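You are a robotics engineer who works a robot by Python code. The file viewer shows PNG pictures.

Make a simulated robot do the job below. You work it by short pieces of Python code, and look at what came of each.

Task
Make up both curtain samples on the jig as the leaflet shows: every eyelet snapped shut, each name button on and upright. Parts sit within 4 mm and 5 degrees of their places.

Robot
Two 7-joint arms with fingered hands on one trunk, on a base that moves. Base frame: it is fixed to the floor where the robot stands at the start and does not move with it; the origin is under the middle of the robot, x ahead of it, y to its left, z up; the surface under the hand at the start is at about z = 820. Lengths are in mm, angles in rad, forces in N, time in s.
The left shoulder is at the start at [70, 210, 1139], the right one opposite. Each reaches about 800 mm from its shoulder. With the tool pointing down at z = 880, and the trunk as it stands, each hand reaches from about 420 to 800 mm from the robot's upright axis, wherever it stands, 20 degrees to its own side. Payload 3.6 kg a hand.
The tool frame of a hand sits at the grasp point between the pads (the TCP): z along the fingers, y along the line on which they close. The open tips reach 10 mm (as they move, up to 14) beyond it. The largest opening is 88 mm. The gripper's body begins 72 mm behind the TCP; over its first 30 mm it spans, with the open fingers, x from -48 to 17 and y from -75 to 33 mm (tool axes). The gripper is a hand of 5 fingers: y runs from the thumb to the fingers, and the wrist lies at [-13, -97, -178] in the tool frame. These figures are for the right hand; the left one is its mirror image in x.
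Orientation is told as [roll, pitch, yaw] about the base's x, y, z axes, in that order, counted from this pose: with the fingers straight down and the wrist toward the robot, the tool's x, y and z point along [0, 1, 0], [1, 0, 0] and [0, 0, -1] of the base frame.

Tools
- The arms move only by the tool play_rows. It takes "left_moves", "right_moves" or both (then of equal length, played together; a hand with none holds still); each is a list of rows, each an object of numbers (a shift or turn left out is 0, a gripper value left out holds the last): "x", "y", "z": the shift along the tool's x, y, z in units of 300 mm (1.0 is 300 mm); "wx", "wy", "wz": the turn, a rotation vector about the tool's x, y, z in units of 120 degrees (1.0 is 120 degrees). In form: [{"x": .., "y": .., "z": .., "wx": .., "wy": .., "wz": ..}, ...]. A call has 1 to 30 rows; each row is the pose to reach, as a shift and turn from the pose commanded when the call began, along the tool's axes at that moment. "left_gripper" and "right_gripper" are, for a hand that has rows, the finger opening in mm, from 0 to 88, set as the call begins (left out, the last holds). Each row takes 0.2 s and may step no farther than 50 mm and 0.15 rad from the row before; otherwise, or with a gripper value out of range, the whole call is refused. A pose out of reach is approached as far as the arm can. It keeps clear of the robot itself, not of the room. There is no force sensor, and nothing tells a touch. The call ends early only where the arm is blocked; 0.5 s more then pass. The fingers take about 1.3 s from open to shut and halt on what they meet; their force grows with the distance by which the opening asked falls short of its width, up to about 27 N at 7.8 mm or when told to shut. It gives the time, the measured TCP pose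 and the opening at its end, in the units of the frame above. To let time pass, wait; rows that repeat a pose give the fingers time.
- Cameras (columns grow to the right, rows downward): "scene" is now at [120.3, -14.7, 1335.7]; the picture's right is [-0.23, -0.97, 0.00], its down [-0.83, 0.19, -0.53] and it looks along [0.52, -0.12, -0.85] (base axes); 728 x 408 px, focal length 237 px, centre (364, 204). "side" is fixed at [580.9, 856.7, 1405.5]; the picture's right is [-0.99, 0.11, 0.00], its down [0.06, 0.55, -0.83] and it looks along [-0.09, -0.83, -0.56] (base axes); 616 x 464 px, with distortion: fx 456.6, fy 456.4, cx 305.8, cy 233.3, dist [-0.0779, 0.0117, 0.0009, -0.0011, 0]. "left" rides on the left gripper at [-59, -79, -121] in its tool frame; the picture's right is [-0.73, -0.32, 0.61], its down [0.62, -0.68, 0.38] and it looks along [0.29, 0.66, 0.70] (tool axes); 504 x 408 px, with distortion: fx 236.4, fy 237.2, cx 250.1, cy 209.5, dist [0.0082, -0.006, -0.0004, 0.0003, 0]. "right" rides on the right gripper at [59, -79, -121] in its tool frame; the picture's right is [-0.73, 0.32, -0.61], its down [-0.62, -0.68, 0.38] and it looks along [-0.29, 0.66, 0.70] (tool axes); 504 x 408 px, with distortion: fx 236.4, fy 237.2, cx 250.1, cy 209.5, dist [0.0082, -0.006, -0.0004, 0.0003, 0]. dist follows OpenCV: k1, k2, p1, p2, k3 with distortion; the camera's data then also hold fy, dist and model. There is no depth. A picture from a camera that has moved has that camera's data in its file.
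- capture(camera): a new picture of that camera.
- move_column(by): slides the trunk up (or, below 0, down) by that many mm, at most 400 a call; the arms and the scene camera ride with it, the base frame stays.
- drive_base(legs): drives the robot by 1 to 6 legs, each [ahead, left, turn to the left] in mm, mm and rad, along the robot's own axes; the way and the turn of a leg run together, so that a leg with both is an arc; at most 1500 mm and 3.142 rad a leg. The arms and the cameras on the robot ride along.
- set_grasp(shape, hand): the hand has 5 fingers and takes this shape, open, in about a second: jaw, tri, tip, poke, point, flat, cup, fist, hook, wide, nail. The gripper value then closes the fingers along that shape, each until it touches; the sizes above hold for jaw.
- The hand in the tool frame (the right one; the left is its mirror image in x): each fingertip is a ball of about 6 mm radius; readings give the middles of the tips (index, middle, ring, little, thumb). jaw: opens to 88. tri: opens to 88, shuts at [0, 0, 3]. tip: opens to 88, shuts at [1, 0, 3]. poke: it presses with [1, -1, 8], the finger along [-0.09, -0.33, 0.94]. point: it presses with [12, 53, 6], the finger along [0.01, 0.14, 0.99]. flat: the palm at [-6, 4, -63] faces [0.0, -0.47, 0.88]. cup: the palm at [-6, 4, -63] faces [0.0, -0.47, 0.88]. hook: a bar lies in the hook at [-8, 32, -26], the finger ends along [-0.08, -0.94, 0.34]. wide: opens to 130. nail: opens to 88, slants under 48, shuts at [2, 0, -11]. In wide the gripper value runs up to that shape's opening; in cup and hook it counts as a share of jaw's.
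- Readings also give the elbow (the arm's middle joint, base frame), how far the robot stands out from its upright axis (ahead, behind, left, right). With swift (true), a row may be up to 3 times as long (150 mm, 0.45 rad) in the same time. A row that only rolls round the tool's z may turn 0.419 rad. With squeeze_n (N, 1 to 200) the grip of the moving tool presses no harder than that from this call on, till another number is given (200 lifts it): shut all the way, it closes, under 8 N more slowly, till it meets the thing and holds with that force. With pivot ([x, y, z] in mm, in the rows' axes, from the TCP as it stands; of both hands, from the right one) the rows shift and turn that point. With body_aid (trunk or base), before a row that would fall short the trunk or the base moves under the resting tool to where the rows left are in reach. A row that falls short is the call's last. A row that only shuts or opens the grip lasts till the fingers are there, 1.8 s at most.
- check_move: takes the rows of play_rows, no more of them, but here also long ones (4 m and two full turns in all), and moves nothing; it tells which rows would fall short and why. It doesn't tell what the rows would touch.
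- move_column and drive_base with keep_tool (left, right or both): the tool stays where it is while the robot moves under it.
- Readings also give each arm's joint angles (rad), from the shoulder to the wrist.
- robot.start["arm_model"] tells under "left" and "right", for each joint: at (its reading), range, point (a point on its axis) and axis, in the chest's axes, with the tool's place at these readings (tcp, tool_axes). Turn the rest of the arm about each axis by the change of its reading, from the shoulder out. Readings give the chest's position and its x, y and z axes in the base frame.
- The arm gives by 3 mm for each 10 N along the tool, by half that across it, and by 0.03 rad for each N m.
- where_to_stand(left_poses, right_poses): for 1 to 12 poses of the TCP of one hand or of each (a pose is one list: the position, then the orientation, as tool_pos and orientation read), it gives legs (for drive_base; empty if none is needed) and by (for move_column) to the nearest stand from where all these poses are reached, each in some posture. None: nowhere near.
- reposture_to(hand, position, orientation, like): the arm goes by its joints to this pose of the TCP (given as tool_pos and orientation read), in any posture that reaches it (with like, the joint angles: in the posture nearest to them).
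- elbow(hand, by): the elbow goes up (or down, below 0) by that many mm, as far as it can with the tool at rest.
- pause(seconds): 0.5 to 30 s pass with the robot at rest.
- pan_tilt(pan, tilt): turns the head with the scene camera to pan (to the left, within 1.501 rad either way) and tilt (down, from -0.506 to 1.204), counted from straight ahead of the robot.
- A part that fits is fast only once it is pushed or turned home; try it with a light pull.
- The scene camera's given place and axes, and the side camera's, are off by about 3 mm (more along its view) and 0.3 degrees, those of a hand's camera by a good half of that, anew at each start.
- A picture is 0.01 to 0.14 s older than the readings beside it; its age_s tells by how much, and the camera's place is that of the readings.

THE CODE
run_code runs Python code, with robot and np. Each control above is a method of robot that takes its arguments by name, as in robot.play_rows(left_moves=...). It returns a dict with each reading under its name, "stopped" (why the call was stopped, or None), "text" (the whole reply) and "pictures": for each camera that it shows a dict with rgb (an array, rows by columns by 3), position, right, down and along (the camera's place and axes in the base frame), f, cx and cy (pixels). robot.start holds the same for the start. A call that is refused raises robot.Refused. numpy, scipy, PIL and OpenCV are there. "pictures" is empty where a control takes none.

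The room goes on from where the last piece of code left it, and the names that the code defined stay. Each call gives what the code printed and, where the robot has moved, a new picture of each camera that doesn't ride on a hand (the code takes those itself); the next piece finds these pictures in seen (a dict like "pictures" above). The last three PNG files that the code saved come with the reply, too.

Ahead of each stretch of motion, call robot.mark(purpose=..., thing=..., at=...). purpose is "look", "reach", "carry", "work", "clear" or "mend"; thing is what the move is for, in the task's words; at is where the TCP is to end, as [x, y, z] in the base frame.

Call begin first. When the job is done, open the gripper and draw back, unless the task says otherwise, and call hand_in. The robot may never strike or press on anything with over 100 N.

Request:
begin()

```text
The code runs in /workdir/runs/start0.
clock: 0.0
left_tool_pos: [430.1, 371.5, 1085.3]
left_orientation: [-0.001, 0.0, 0.0]
left_grip_width: 87.6
left_shape: jaw
left_fingertips: [[-5.6, 48.6, 2.3], [8.7, 49.7, 2.5], [23.3, 49.7, -0.5], [37.0, 47.7, -15.7], [-0.5, -49.5, 1.6]]
left_joint angles: [0.314, 2.035, -0.152, 2.147, 1.707, -0.916, 0.574]
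left_elbow: [57.1, 486.3, 1278.3]
right_tool_pos: [560.8, -92.0, 1069.6]
right_orientation: [-0.004, 0.0, 0.001]
right_grip_width: 87.6
right_shape: jaw
right_fingertips: [[4.7, 48.5, 1.9], [-9.1, 50.8, 3.0], [-22.9, 50.1, -0.4], [-36.2, 47.6, -16.0], [-0.2, -50.4, 0.9]]
right_joint angles: [1.885, 0.611, -1.623, 1.789, -1.894, 1.396, -1.929]
right_elbow: [322.9, -363.4, 1220.9]
trunk travel left (down, up): [-675.0, 265.0]
robot x, y, heading: [3.0, 2.3, -0.004]
stands out: [625.0, 267.0, 564.0, 424.0]
chest position: [3.3, 0.3, 1139.1]
chest axes: [[1.0, 0.0, -0.0023], [0.0, 1.0, -0.0009], [0.0023, 0.0009, 1.0]]
head pan, tilt: [-0.23, 1.011]
at 0 s; pictures: scene, side
```

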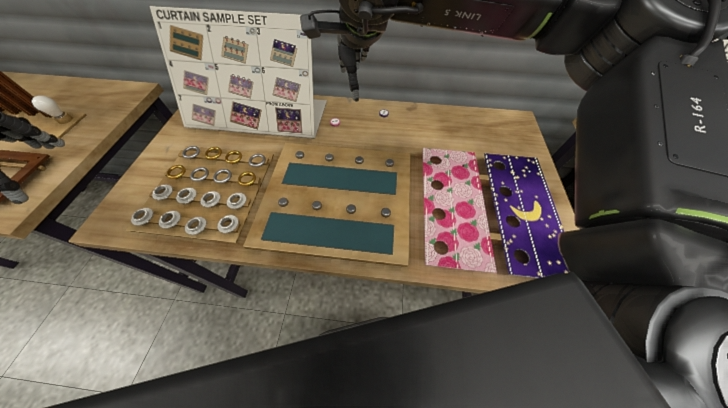

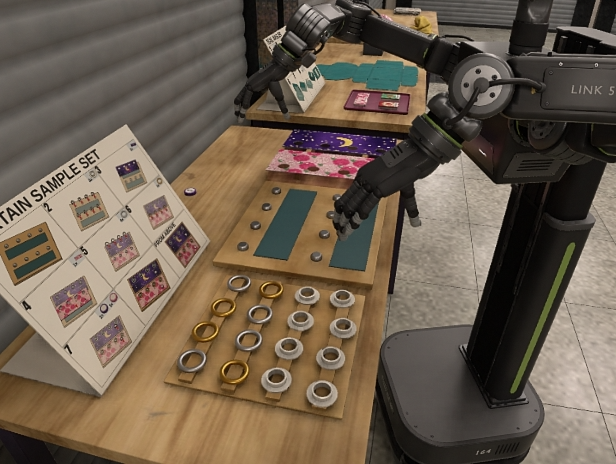

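```python
from PIL import Image
import cv2
print(robot.start.keys())
print(robot.start['arm_model'])
def save(p,name,scale=2,box=None):
    im=Image.fromarray(p['rgb'] if isinstance(p,dict) else p)
    if box: im=im.crop(box)
    im=im.resize((int(im.width*scale),int(im.height*scale)),Image.LANCZOS)
    im.save(name)
P=robot.start['pictures']
print({k:{a:b for a,b in v.items() if a!='rgb'} for k,v in P.items()})
l=robot.capture(camera='left'); r=robot.capture(camera='right')
print(l['text']); print(l['pictures'].keys())
save(l['pictures']['left'],'l.png');save(r['pictures']['right'],'r.png')
save(P['scene'],'s.png',6,(140,0,340,145))
```

```text
dict_keys(['stopped', 'text', 'clock', 'left_tool_pos', 'left_orientation', 'left_grip_width', 'left_shape', 'left_fingertips', 'left_joint angles', 'left_elbow', 'right_tool_pos', 'right_orientation', 'right_grip_width', 'right_shape', 'right_fingertips', 'right_joint angles', 'right_elbow', 'trunk travel left (down, up)', 'robot x, y, heading', 'stands out', 'chest position', 'chest axes', 'head pan, tilt', 'pictures', 'arm_model'])
{'left': {'at': [0.31364, 2.03453, -0.15219, 2.14623, 1.70763, -0.91595, 0.57352], 'range': [[-1.15192, 2.96706], [-0.40143, 2.56563], [-2.56563, 2.56563], [0.03491, 2.51327], [-2.86234, 2.86234], [-1.41372, 1.41372], [-3.00197, 3.00197]], 'point': [[67.4, 141.4, 0.4], [67.4, 209.3, 0.5], [54.6, 291.6, 39.7], [53.4, 485.5, 136.3], [149.3, 468.4, 141.9], [327.4, 383.3, 125.6], [360.6, 383.3, 81.8]], 'axis': [[0.0, -1.0, -0.0009], [0.9505, -0.0003, 0.3107], [0.1389, -0.8941, -0.4259], [0.1306, 0.4428, -0.887], [-0.8992, 0.4298, 0.0822], [-0.4316, -0.8399, -0.329], [-0.605, -0.001, 0.7962]], 'slides': [False, False, False, False, False, False, False], 'tcp': [425.0, 370.9, -51.8], 'tool_axes': [[-0.0005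, 1.0, 0.0009], [1.0, 0.0005, 0.004], [0.004, 0.0009, -1.0]]}, 'right': {'at': [1.88443, 0.61087, -1.62298, 1.78896, -1.89421, 1.39679, -1.92789], 'range': [[-1.15192, 2.96706], [-0.40143, 2.56563], [-2.56563, 2.56563], [0.03491, 2.51327], [-2.86234, 2.86234], [-1.41372, 1.41372], [-3.00197, 3.00197]], 'point': [[67.4, -143.4, 0.2], [67.4, -211.3, 0.1], [139.1, -264.1, 23.5], [322.6, -363.5, 81.8], [383.5, -288.7, 96.4], [458.6, -105.9, 110.5], [491.8, -105.9, 66.7]], 'axis': [[0.0, -1.0, -0.0009], [0.3107, 0.0008, -0.9505], [0.7786, -0.5738, 0.254], [-0.2818, 0.0419, 0.9586], [0.3789, 0.9227, 0.071], [-0.7463, 0.35, -0.5662], [0.6046, 0.0006, -0.7965]], 'slides': [False, False, False, False, False, False, False], 'tcp': [556.1, -93.2, -67.0], 'tool_axes': [[0.0, 1.0, 0.0008], [1.0, 0.0, 0.0035], [0.0035, 0.0008, -1.0]]}}
{'scene': {'position': array([ 120.3,  -14.7, 1335.7]), 'right': array([-0.2291, -0.9734,  0.0014]), 'down': array([-0.8254,  0.1935, -0.5304]), 'along': array([ 0.516 , -0.1226, -0.8478]), 'f': 237.2, 'cx': 364.0, 'cy': 204.0, 'age_s': 0.032}, 'right': {'position': array([ 482.3,  -31.9, 1190.5]), 'right': array([ 0.3242, -0.7252,  0.6075]), 'down': array([-0.6809, -0.6247, -0.3822]), 'along': array([ 0.6567, -0.2897, -0.6963]), 'f': 236.4, 'cx': 250.1, 'cy': 209.5, 'fy': 237.2, 'dist': array([ 0.0082, -0.006 , -0.0004,  0.0003,  0.    ]), 'model': 'radial', 'age_s': 0.03}, 'left': {'position': array([ 350.9,  314.7, 1207. ]), 'right': array([-0.3234, -0.7262, -0.6068]), 'down': array([-0.6814,  0.6236, -0.3832]), 'along': array([ 0.6566,  0.2895, -0.6965]), 'f': 236.4, 'cx': 250.1, 'cy': 209.5, 'fy': 237.2, 'dist': array([ 0.0082, -0.006 , -0.0004,  0.0003,  0.    ]), 'model': 'radial', 'age_s': 0.025}, 'side': {'position': array([ 580.9,  856.7, 1405.5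]), 'right': array([-0.9936,  0.1131,  0.    ]), 'down': array([ 0.0628,  0.5518, -0.8316]), 'along': array([-0.094 , -0.8263, -0.5554]), 'f': 456.6, 'cx': 305.8, 'cy': 233.3, 'fy': 456.4, 'dist': array([-0.0779,  0.0117,  0.0009, -0.0011,  0.    ]), 'model': 'radial', 'age_s': 0.031}}
taken
dict_keys(['left'])
at 0 s; pictures: l.png, r.png, s.png
```

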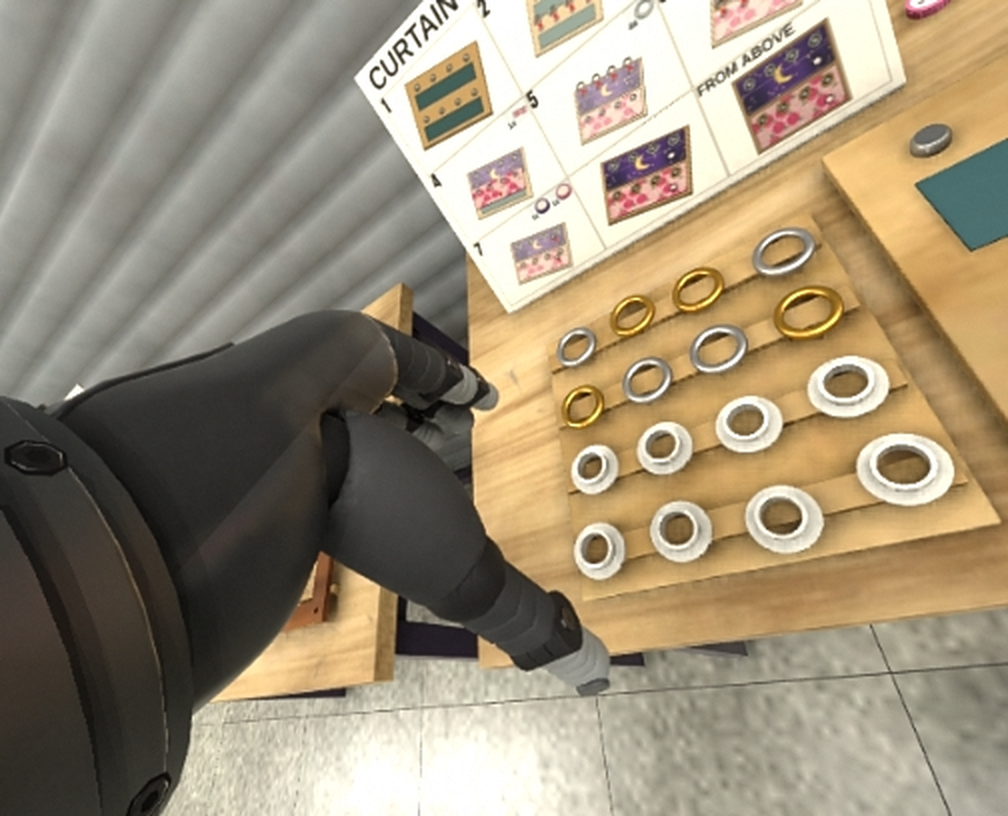

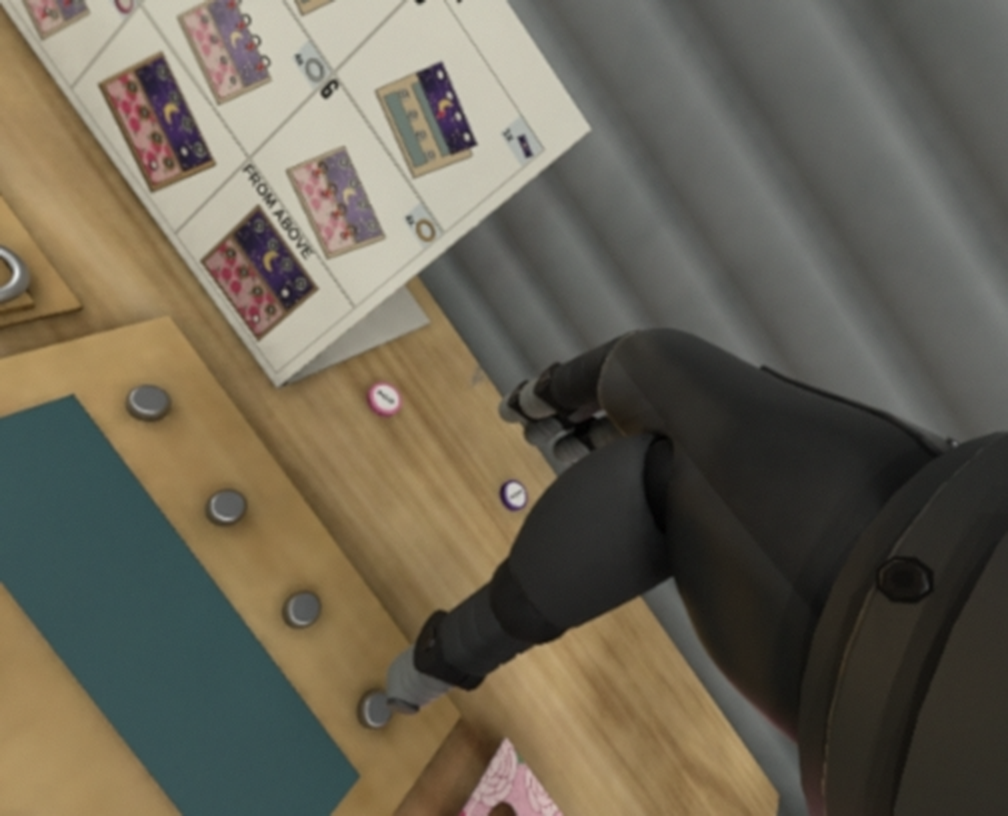

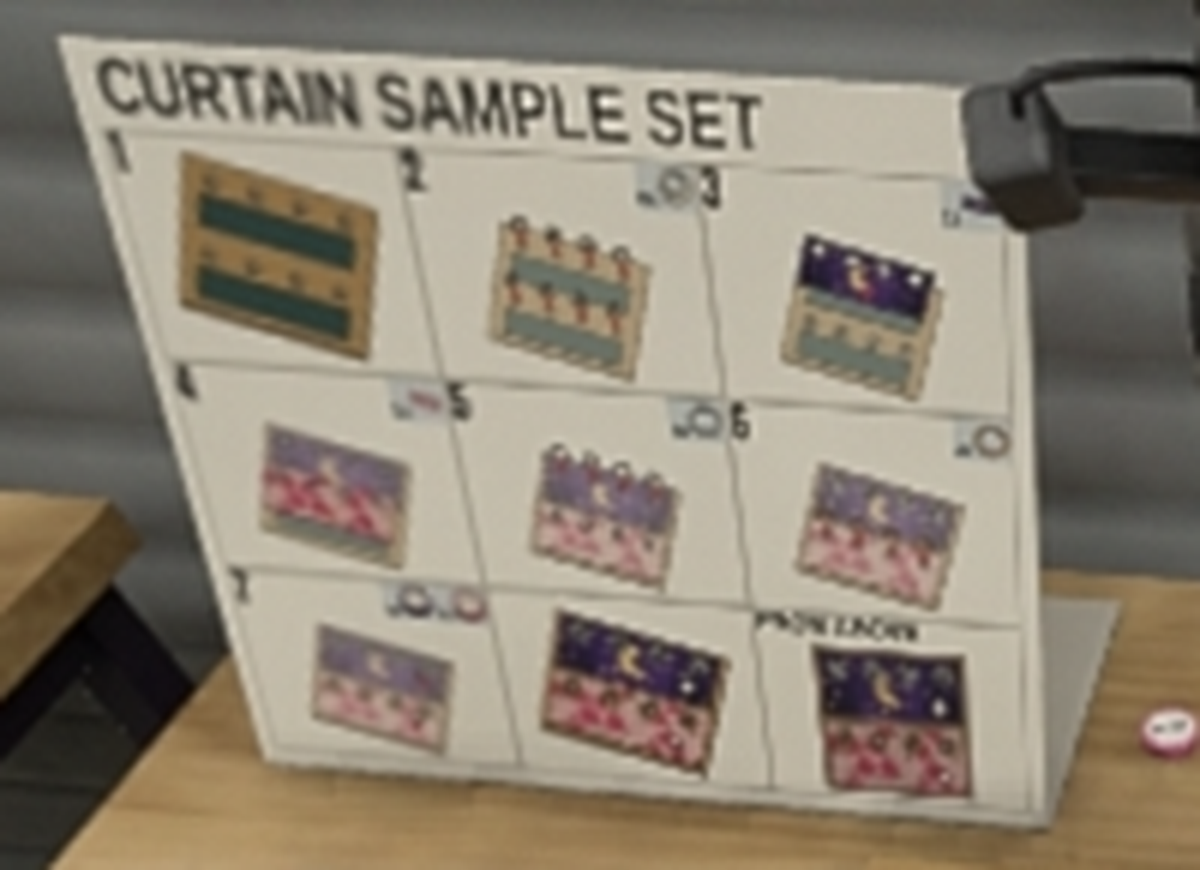

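```python
from scipy.spatial.transform import Rotation as Rot
from scipy.optimize import least_squares
def K_of(p): return np.array([[p['f'],0,p['cx']],[0,p.get('fy',p['f']),p['cy']],[0,0,1.]])
def Rcam(p):
    R=np.array([p['right'],p['down'],p['along']],float)
    u,s,vt=np.linalg.svd(R); return u@vt
def proj(p,X):
    X=np.atleast_2d(np.array(X,float)); sh=X.shape
    c=(X.reshape(-1,3)-np.array(p['position']))@Rcam(p).T
    x=c[:,0]/c[:,2]; y=c[:,1]/c[:,2]
    if 'dist' in p:
        k1,k2,p1,p2,k3=p['dist']; r2=x*x+y*y
        f=1+k1*r2+k2*r2**2+k3*r2**3
        x,y=x*f+2*p1*x*y+p2*(r2+2*x*x), y*f+p1*(r2+2*y*y)+2*p2*x*y
    uv=np.stack([x*p['f']+p['cx'],y*p.get('fy',p['f'])+p['cy']],-1)
    uv[c[:,2]<=1]=-1e4
    return uv.reshape(sh[:-1]+(2,))
def ray(p,uv):
    uv=np.atleast_2d(np.array(uv,float))
    n=cv2.undistortPoints(uv.reshape(-1,1,2),K_of(p),np.array(p.get('dist',np.zeros(5)),float)).reshape(-1,2)
    d=np.c_[n,np.ones(len(n))]@Rcam(p)
    return d/np.linalg.norm(d,axis=1,keepdims=True)
def onz(p,uv,z):
    d=ray(p,uv); o=np.array(p['position'],float)
    return o+d*((z-o[2])/d[:,2])[:,None]
def tri(obs):
    A=np.zeros((3,3));b=np.zeros(3);L=[]
    for p,uv in obs:
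        d=ray(p,uv)[0];o=np.array(p['position'],float);M=np.eye(3)-np.outer(d,d);A+=M;b+=M@o;L.append((M,o))
    X=np.linalg.solve(A,b)
    return X,[float(np.linalg.norm(M@(X-o))) for M,o in L]
def warp_plane(p,O,U,V,w,h,res):
    # O = top-left, U along columns, V along rows
    a,b=np.meshgrid(np.arange(int(w*res))/res,np.arange(int(h*res))/res)
    X=np.array(O,float)+a[...,None]*np.array(U,float)+b[...,None]*np.array(V,float)
    uv=proj(p,X).astype(np.float32)
    return cv2.remap(p['rgb'],uv[...,0],uv[...,1],cv2.INTER_CUBIC)
def ortho(p,x0,x1,y0,y1,z,res=2,grid=50):
    im=warp_plane(p,[x1,y1,z],[0,-1,0],[-1,0,0],y1-y0,x1-x0,res).copy()
    if grid:
        for x in np.arange(np.ceil(x0/grid)*grid,x1+1,grid):
            r=int((x1-x)*res); cv2.line(im,(0,r),(12,r),(0,255,0),1); cv2.putText(im,str(int(x)),(14,r+4),0,0.4,(0,255,0),1)
            for y in np.arange(np.ceil(y0/grid)*grid,y1+1,grid):
                c=int((y1-y)*res); cv2.drawMarker(im,(c,r),(0,255,0),cv2.MARKER_CROSS,5,1)
        for y in np.arange(np.ceil(y0/grid)*grid,y1+1,grid):
            c=int((y1-y)*res); cv2.line(im,(c,0),(c,12),(0,255,0),1); cv2.putText(im,str(int(y)),(c-12,24),0,0.4,(0,255,0),1)
    return im
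S0=P['scene'];D0=P['side'];L0=l['pictures']['left'];R0_=r['pictures']['right']
save(ortho(S0,280,800,-520,450,820,1.6),'a.png',1)
save(ortho(D0,280,800,-520,450,820,1.6),'b.png',1)
save(D0,'c.png',5,(0,110,230,410))
```

```text
at 0 s; pictures: a.png, b.png, c.png
```

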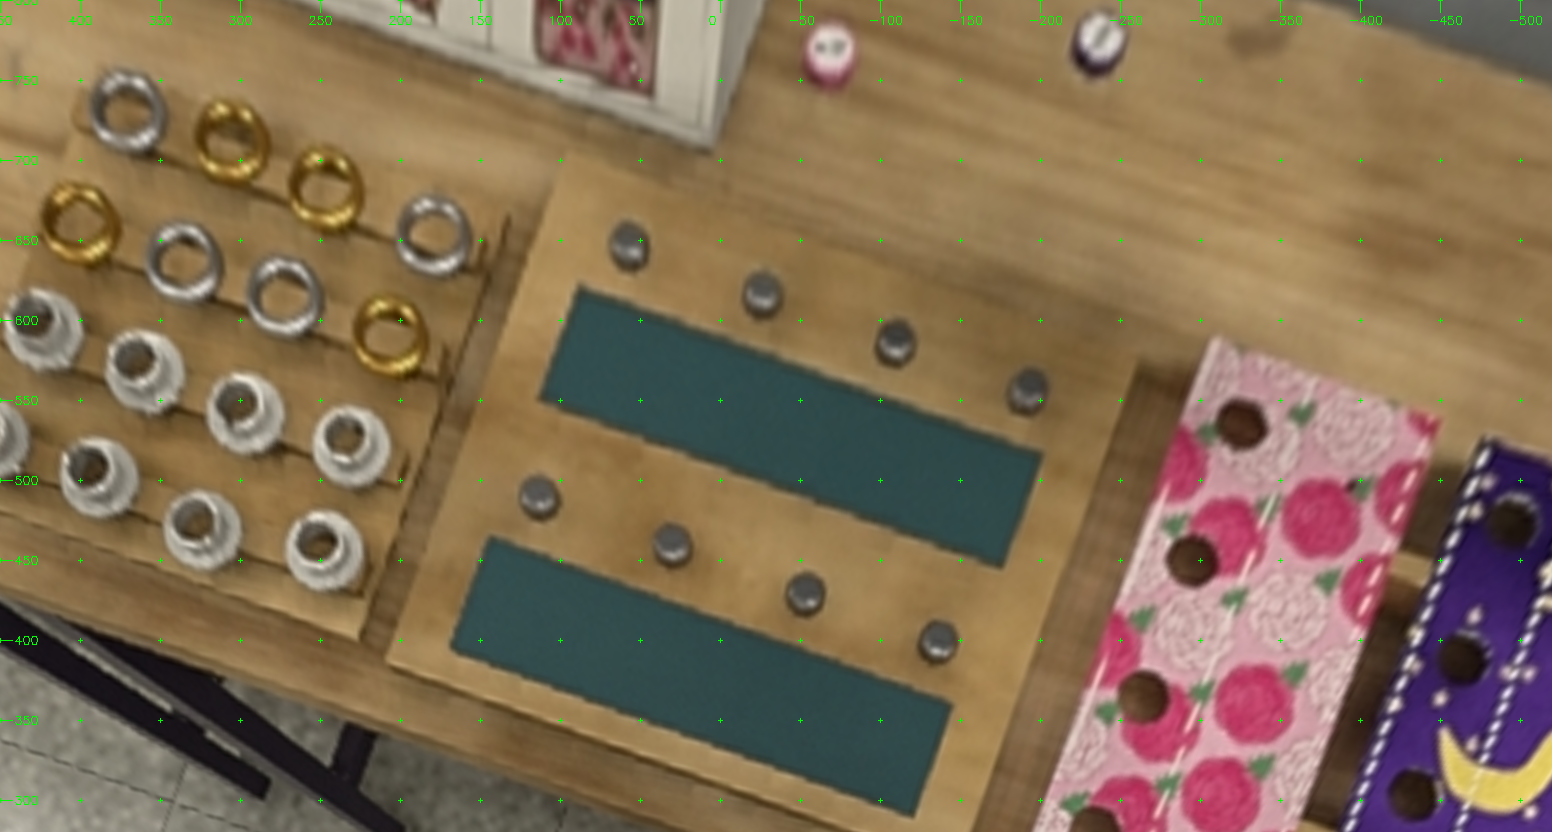

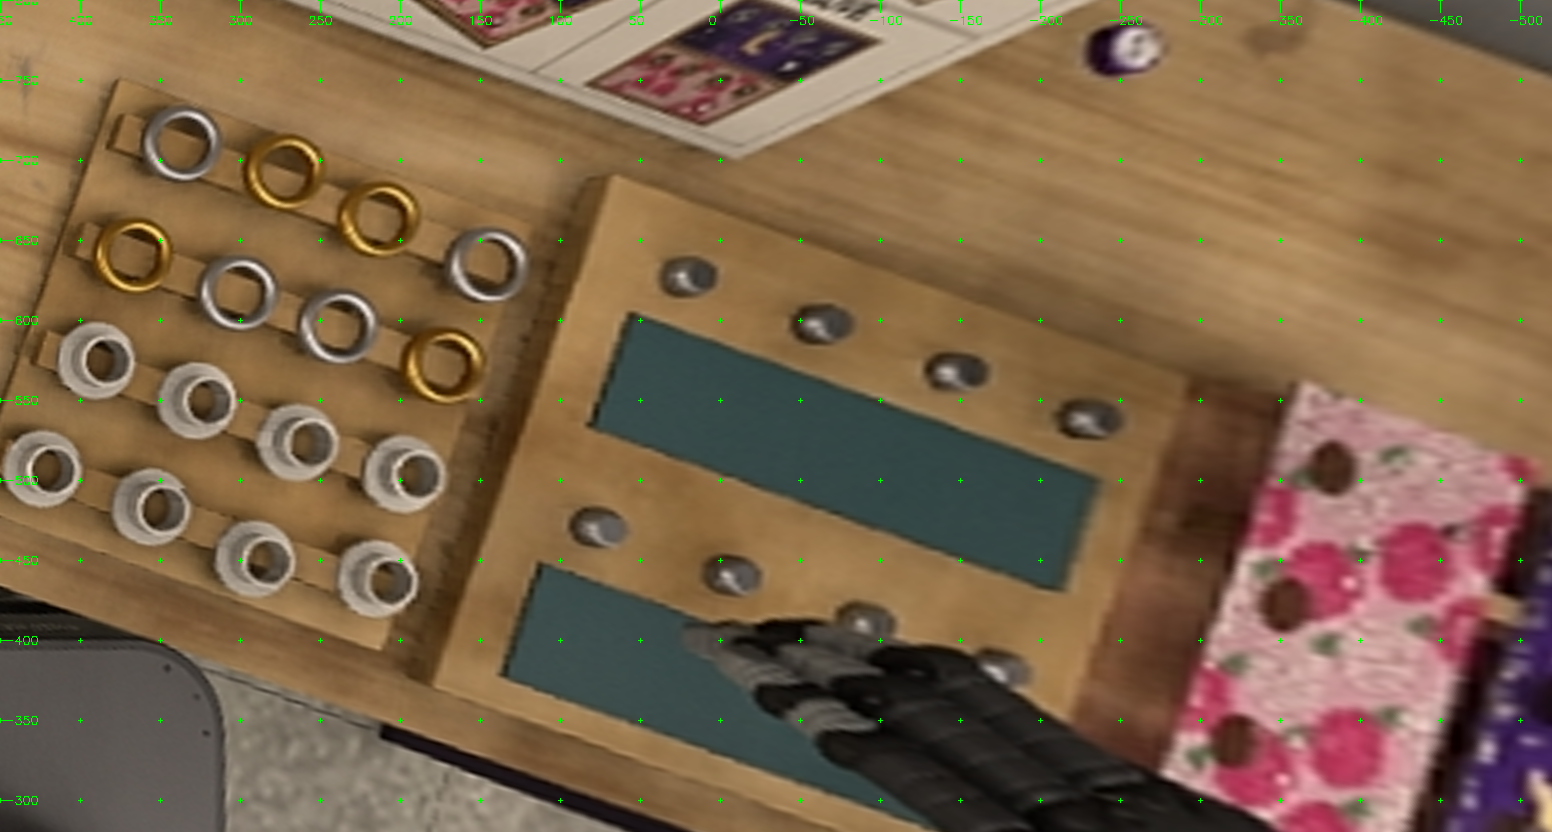

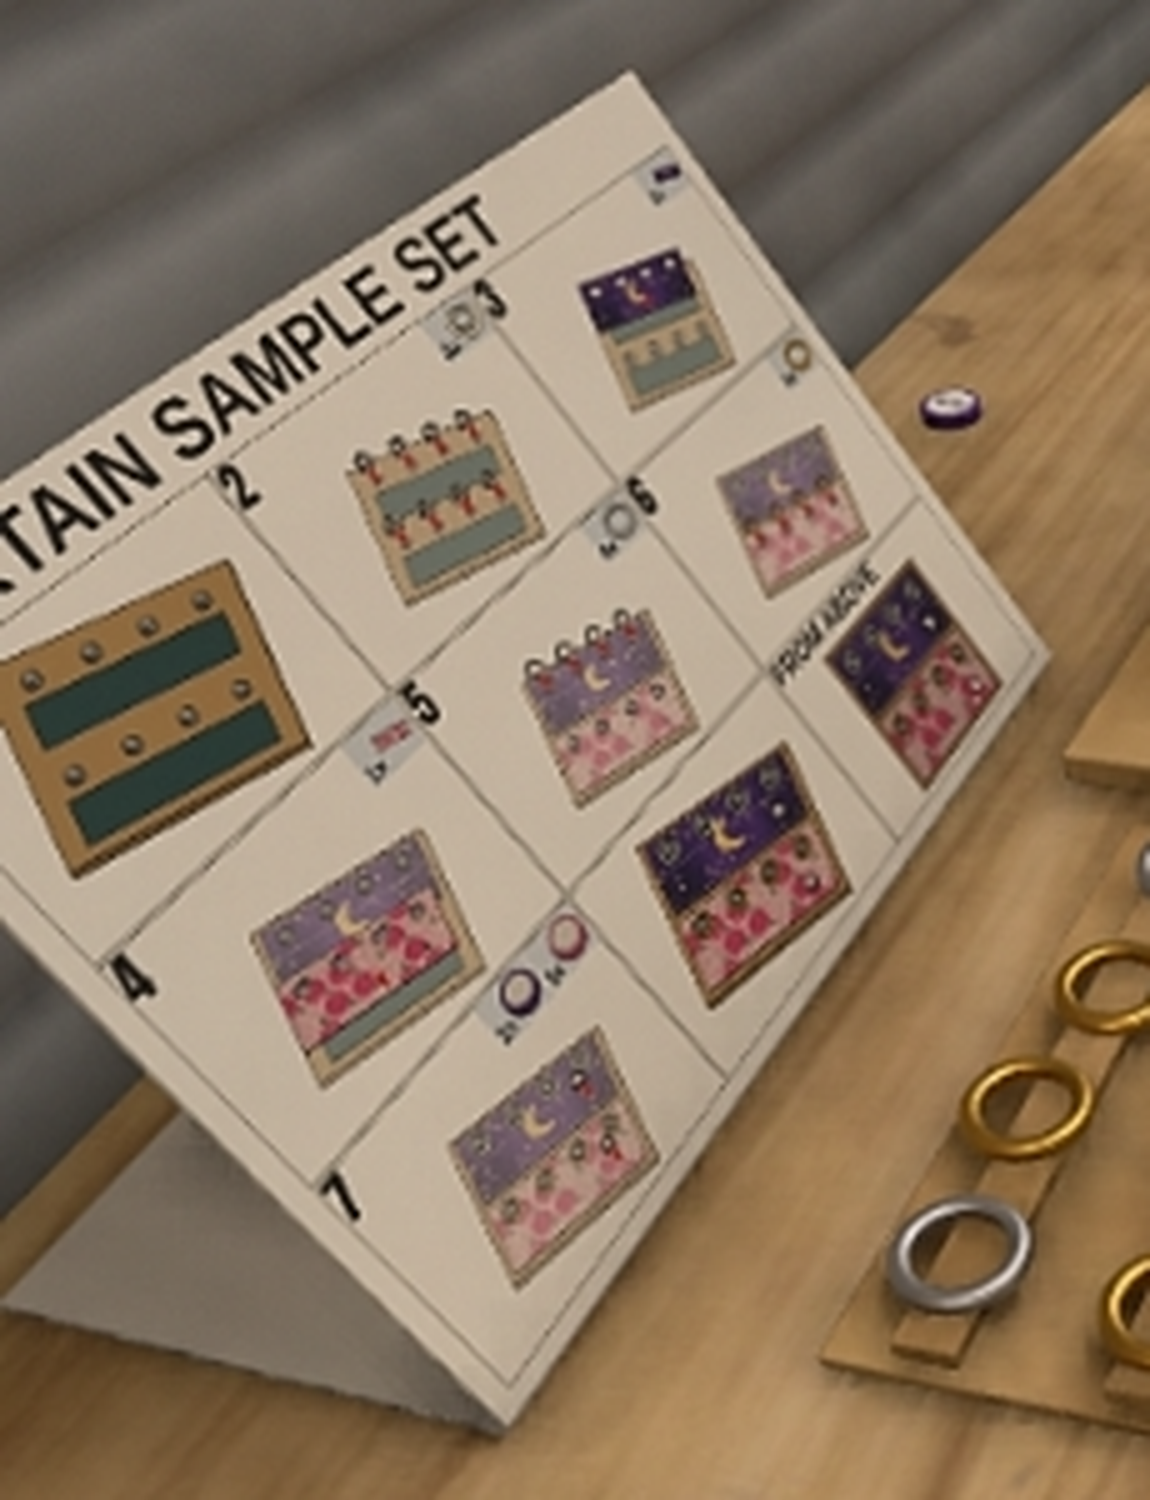

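```python
save(S0,'a.png',7,(400,130,600,295))
save(D0,'b.png',7,(200,110,420,310))
save(D0,'c.png',7,(150,255,380,430))
```

```text
at 0 s; pictures: a.png, b.png, c.png
```

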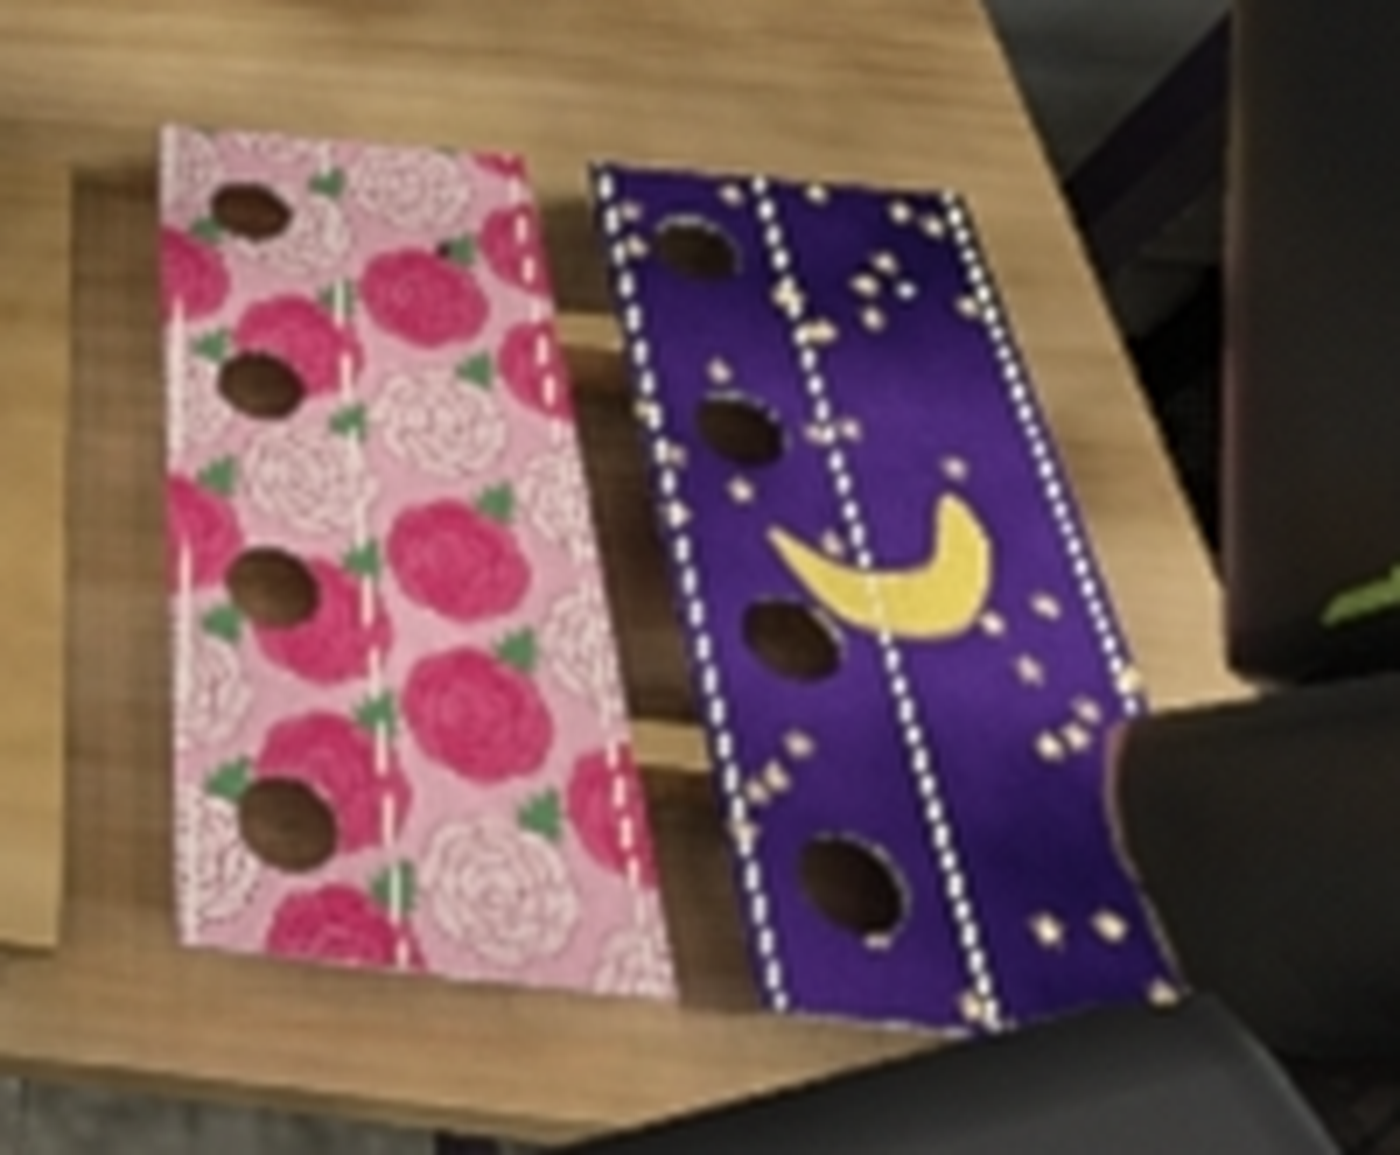

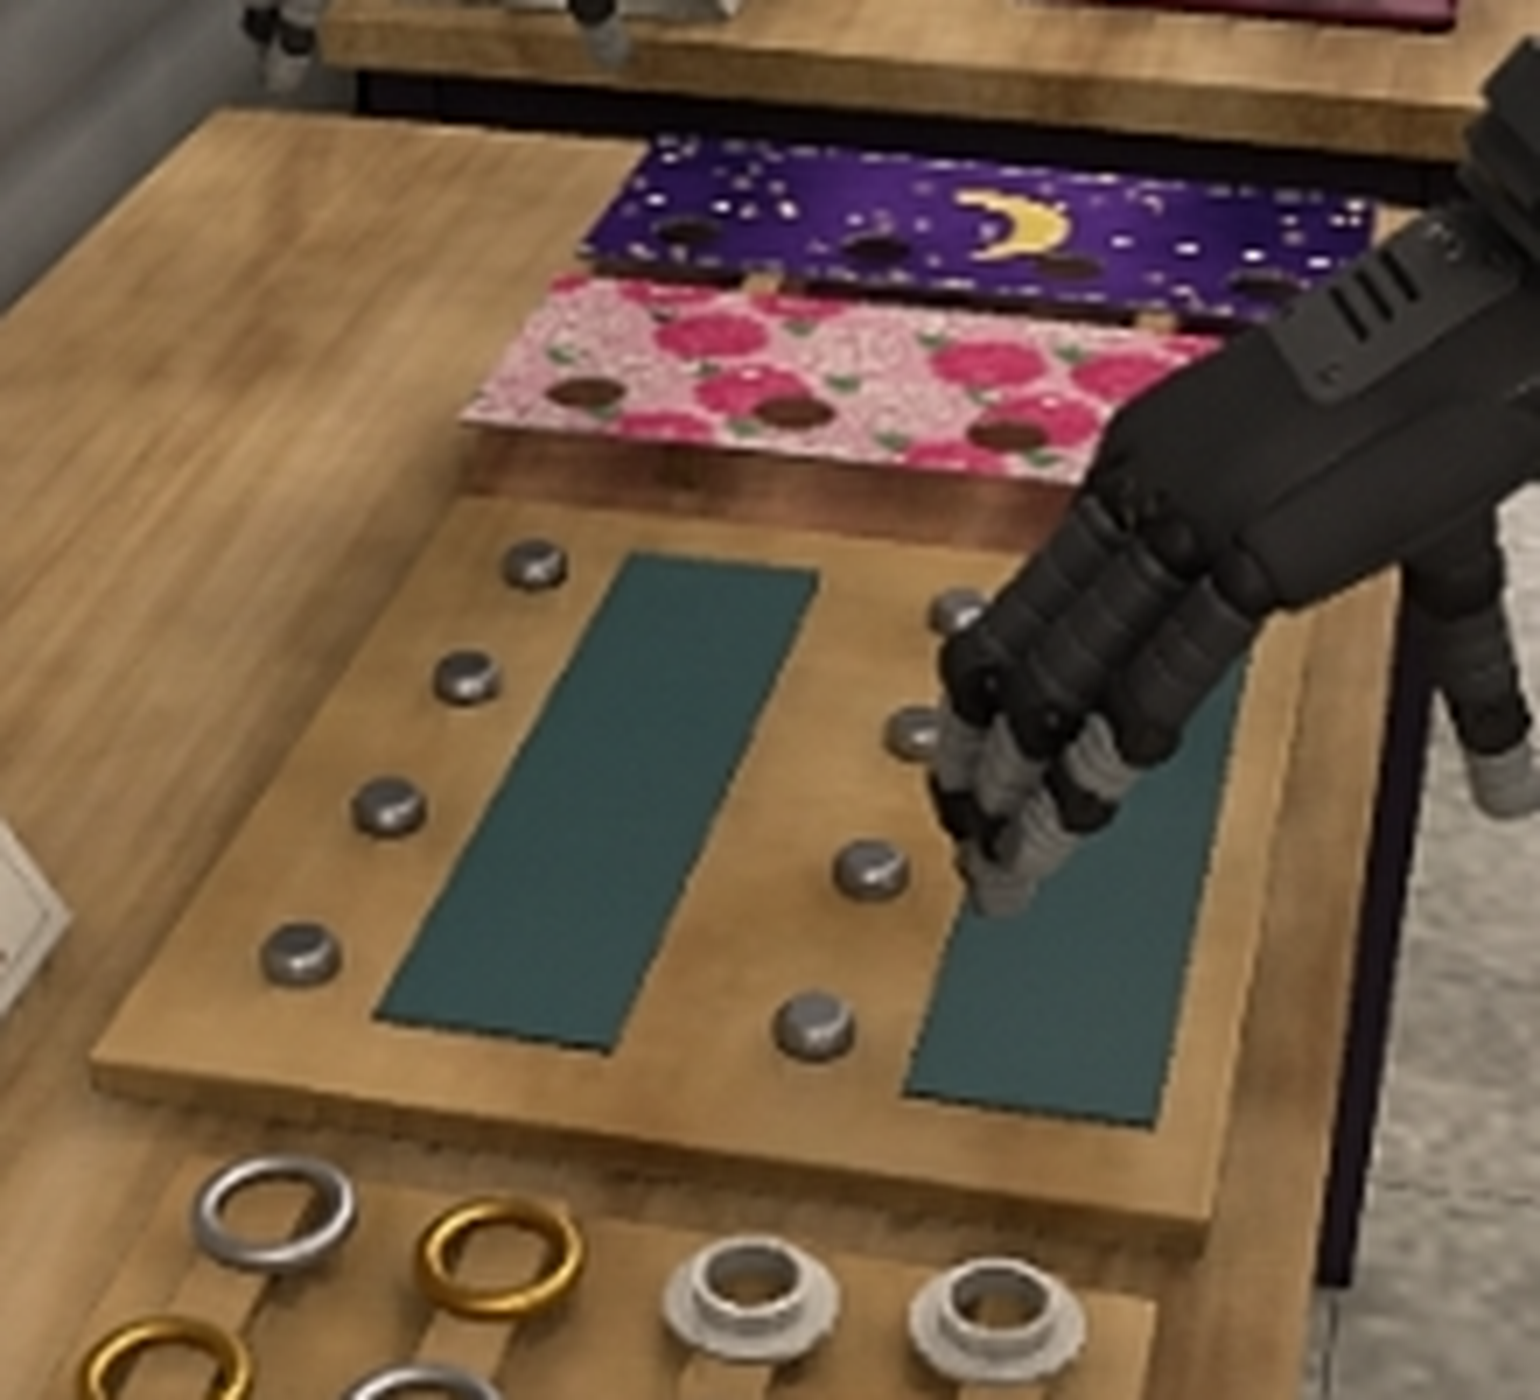

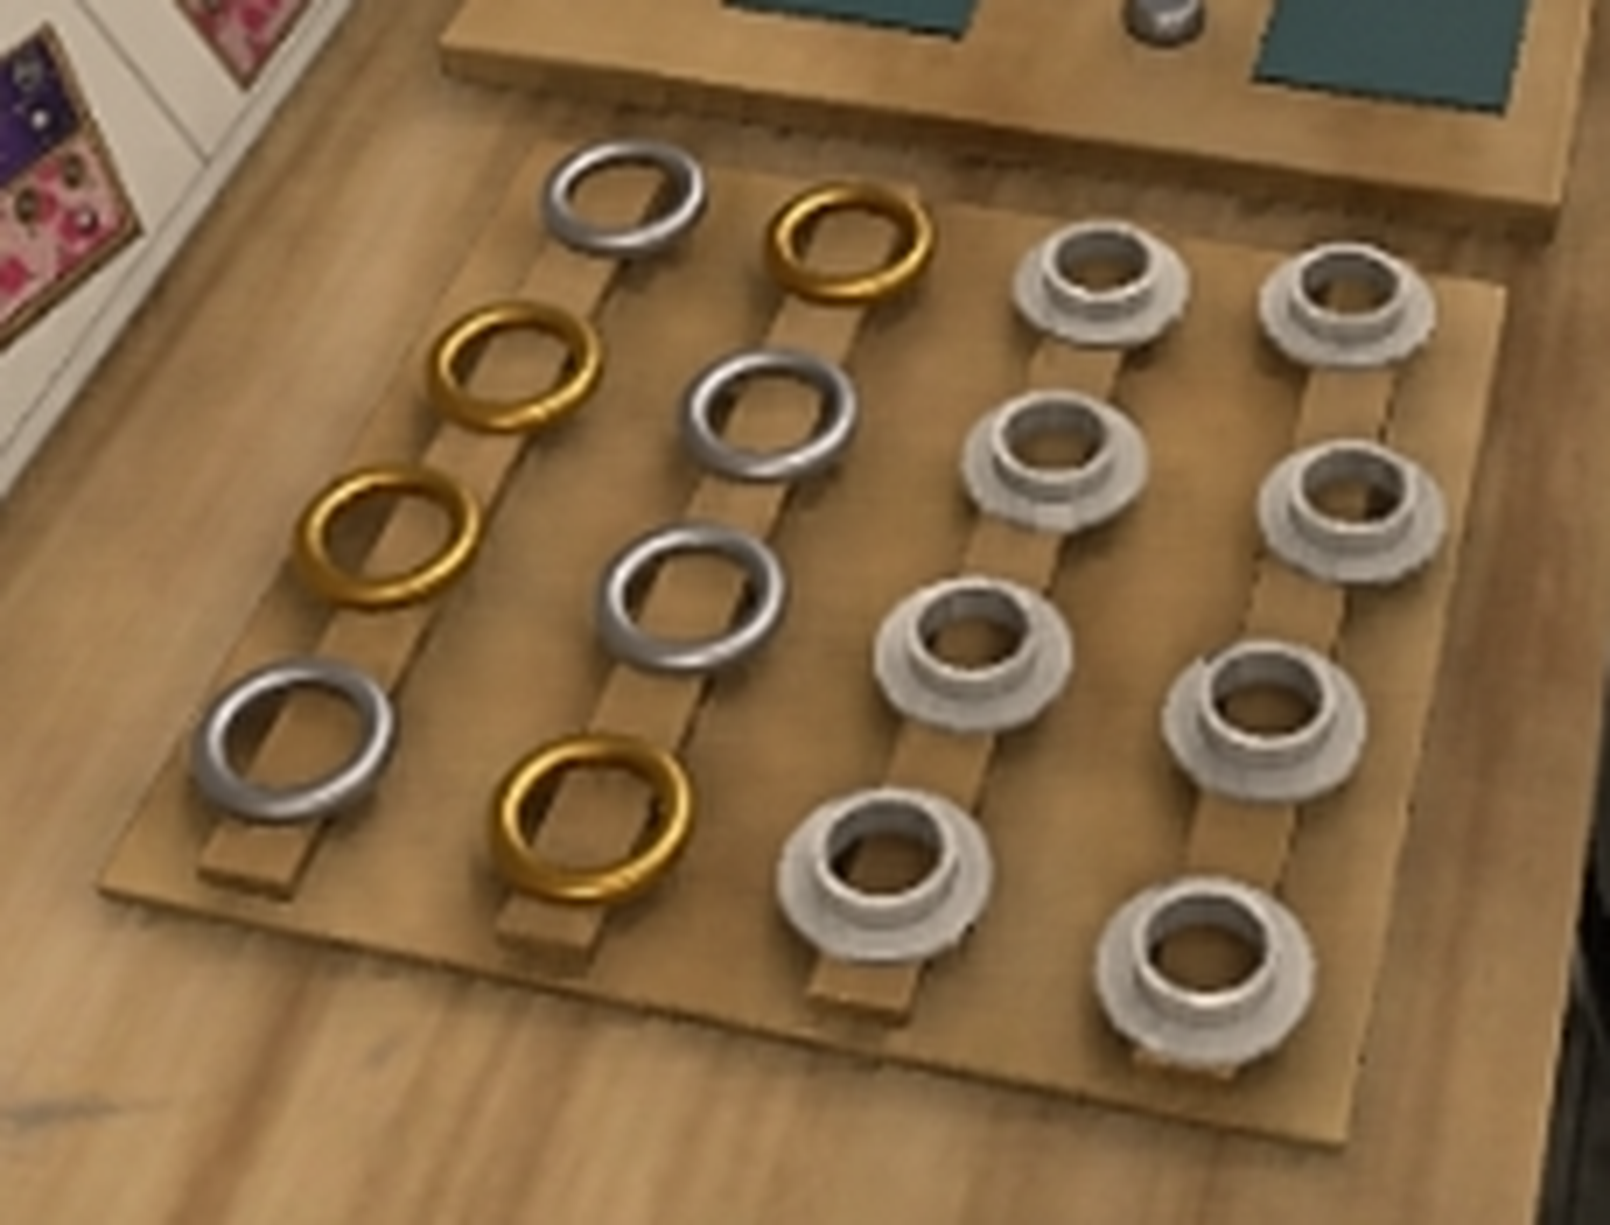

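```python
def o2w(c,r,x1=800,y1=450,res=1.6,z=820): return np.array([x1-r/res,y1-c/res,z])
pairs={'mat1':((579,285),(629,311)),'mat2':((1042,453),(1101,479)),'mat3':((1003,568),(1063,592)),'mat4':((540,400),(588,425)),'mat5':((490,536),(539,563)),'mat6':((450,649),(501,676)),
'jigFR':((1138,362),(1188,377)),'jigNL':((387,660),(436,685)),'tray':((360,641),(385,650)),'knot':((1257,36),(1277,38)),'ring':((433,235),(486,265)),'ringg':((390,336),(443,365)),'ring3':((128,111),(182,144)),
'flange':((352,447),(404,473)),'hole':((344,437),(416,477)),'pinkcorner':((1214,337),(1302,380)),'pinkhole':((1241,423),(1332,467)),'pinkhole2':((1192,560),(1283,604)),'pinkc2':((1443,417),(1541,461)),'btn':((1102,37),(1138,46)),'leaf':((712,152),(737,158)),'peg':((627,238),(697,276))}
np.set_printoptions(precision=1,suppress=True,linewidth=150)
for k,(a,b) in pairs.items():
    X,e=tri([(S0,proj(S0,o2w(*a))[0]),(D0,proj(D0,o2w(*b))[0])]); print(k,X,np.round(e,1))
save(ortho(S0,50,650,-750,-150,850,2),'a.png',1)
save(ortho(L0,350,800,100,500,835,3),'b.png',1)
save(ortho(R0_,450,850,-300,150,835,3),'c.png',1)
```

```text
mat1 [604.2  84.1 839.2] [0.8 0.8]
mat2 [ 502.5 -194.6  841.6] [1.9 1.9]
mat3 [ 434.1 -171.6  841.4] [2.5 2.5]
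mat4 [535.4 107.7 838.5] [0.7 0.7]
mat5 [452.3 137.8 839.3] [0.2 0.2]
mat6 [384.2 161.6 839.9] [0.3 0.3]
jigFR [ 563.1 -255.6  836.2] [2.9 2.9]
jigNL [378.2 199.8 838.9] [0.5 0.5]
tray [395.7 220.3 829.1] [1.3 1.3]
knot [ 773.2 -333.6  825.4] [1.7 1.7]
ring [632.3 171.6 840.6] [0.3 0.3]
ringg [571.9 197.4 840.4] [0.4 0.4]
ring3 [705.6 354.5 840.8] [0.3 0.3]
flange [506.3 220.4 839.7] [0.9 0.9]
hole [505.4 221.6 847.6] [0.2 0.2]
pinkcorner [ 562.3 -291.8  852.6] [2.1 2.1]
pinkhole [ 511.2 -307.1  853.6] [2.2 2.2]
pinkhole2 [ 430.6 -278.2  853.9] [2.2 2.2]
pinkc2 [ 514.6 -425.3  854.8] [3. 3.]
btn [ 765.8 -235.3  831.4] [2.3 2.3]
leaf [698.2   4.1 828.2] [1.8 1.8]
peg [624.8  54.1 846.8] [0.9 0.9]
at 0 s; pictures: a.png, b.png, c.png
```

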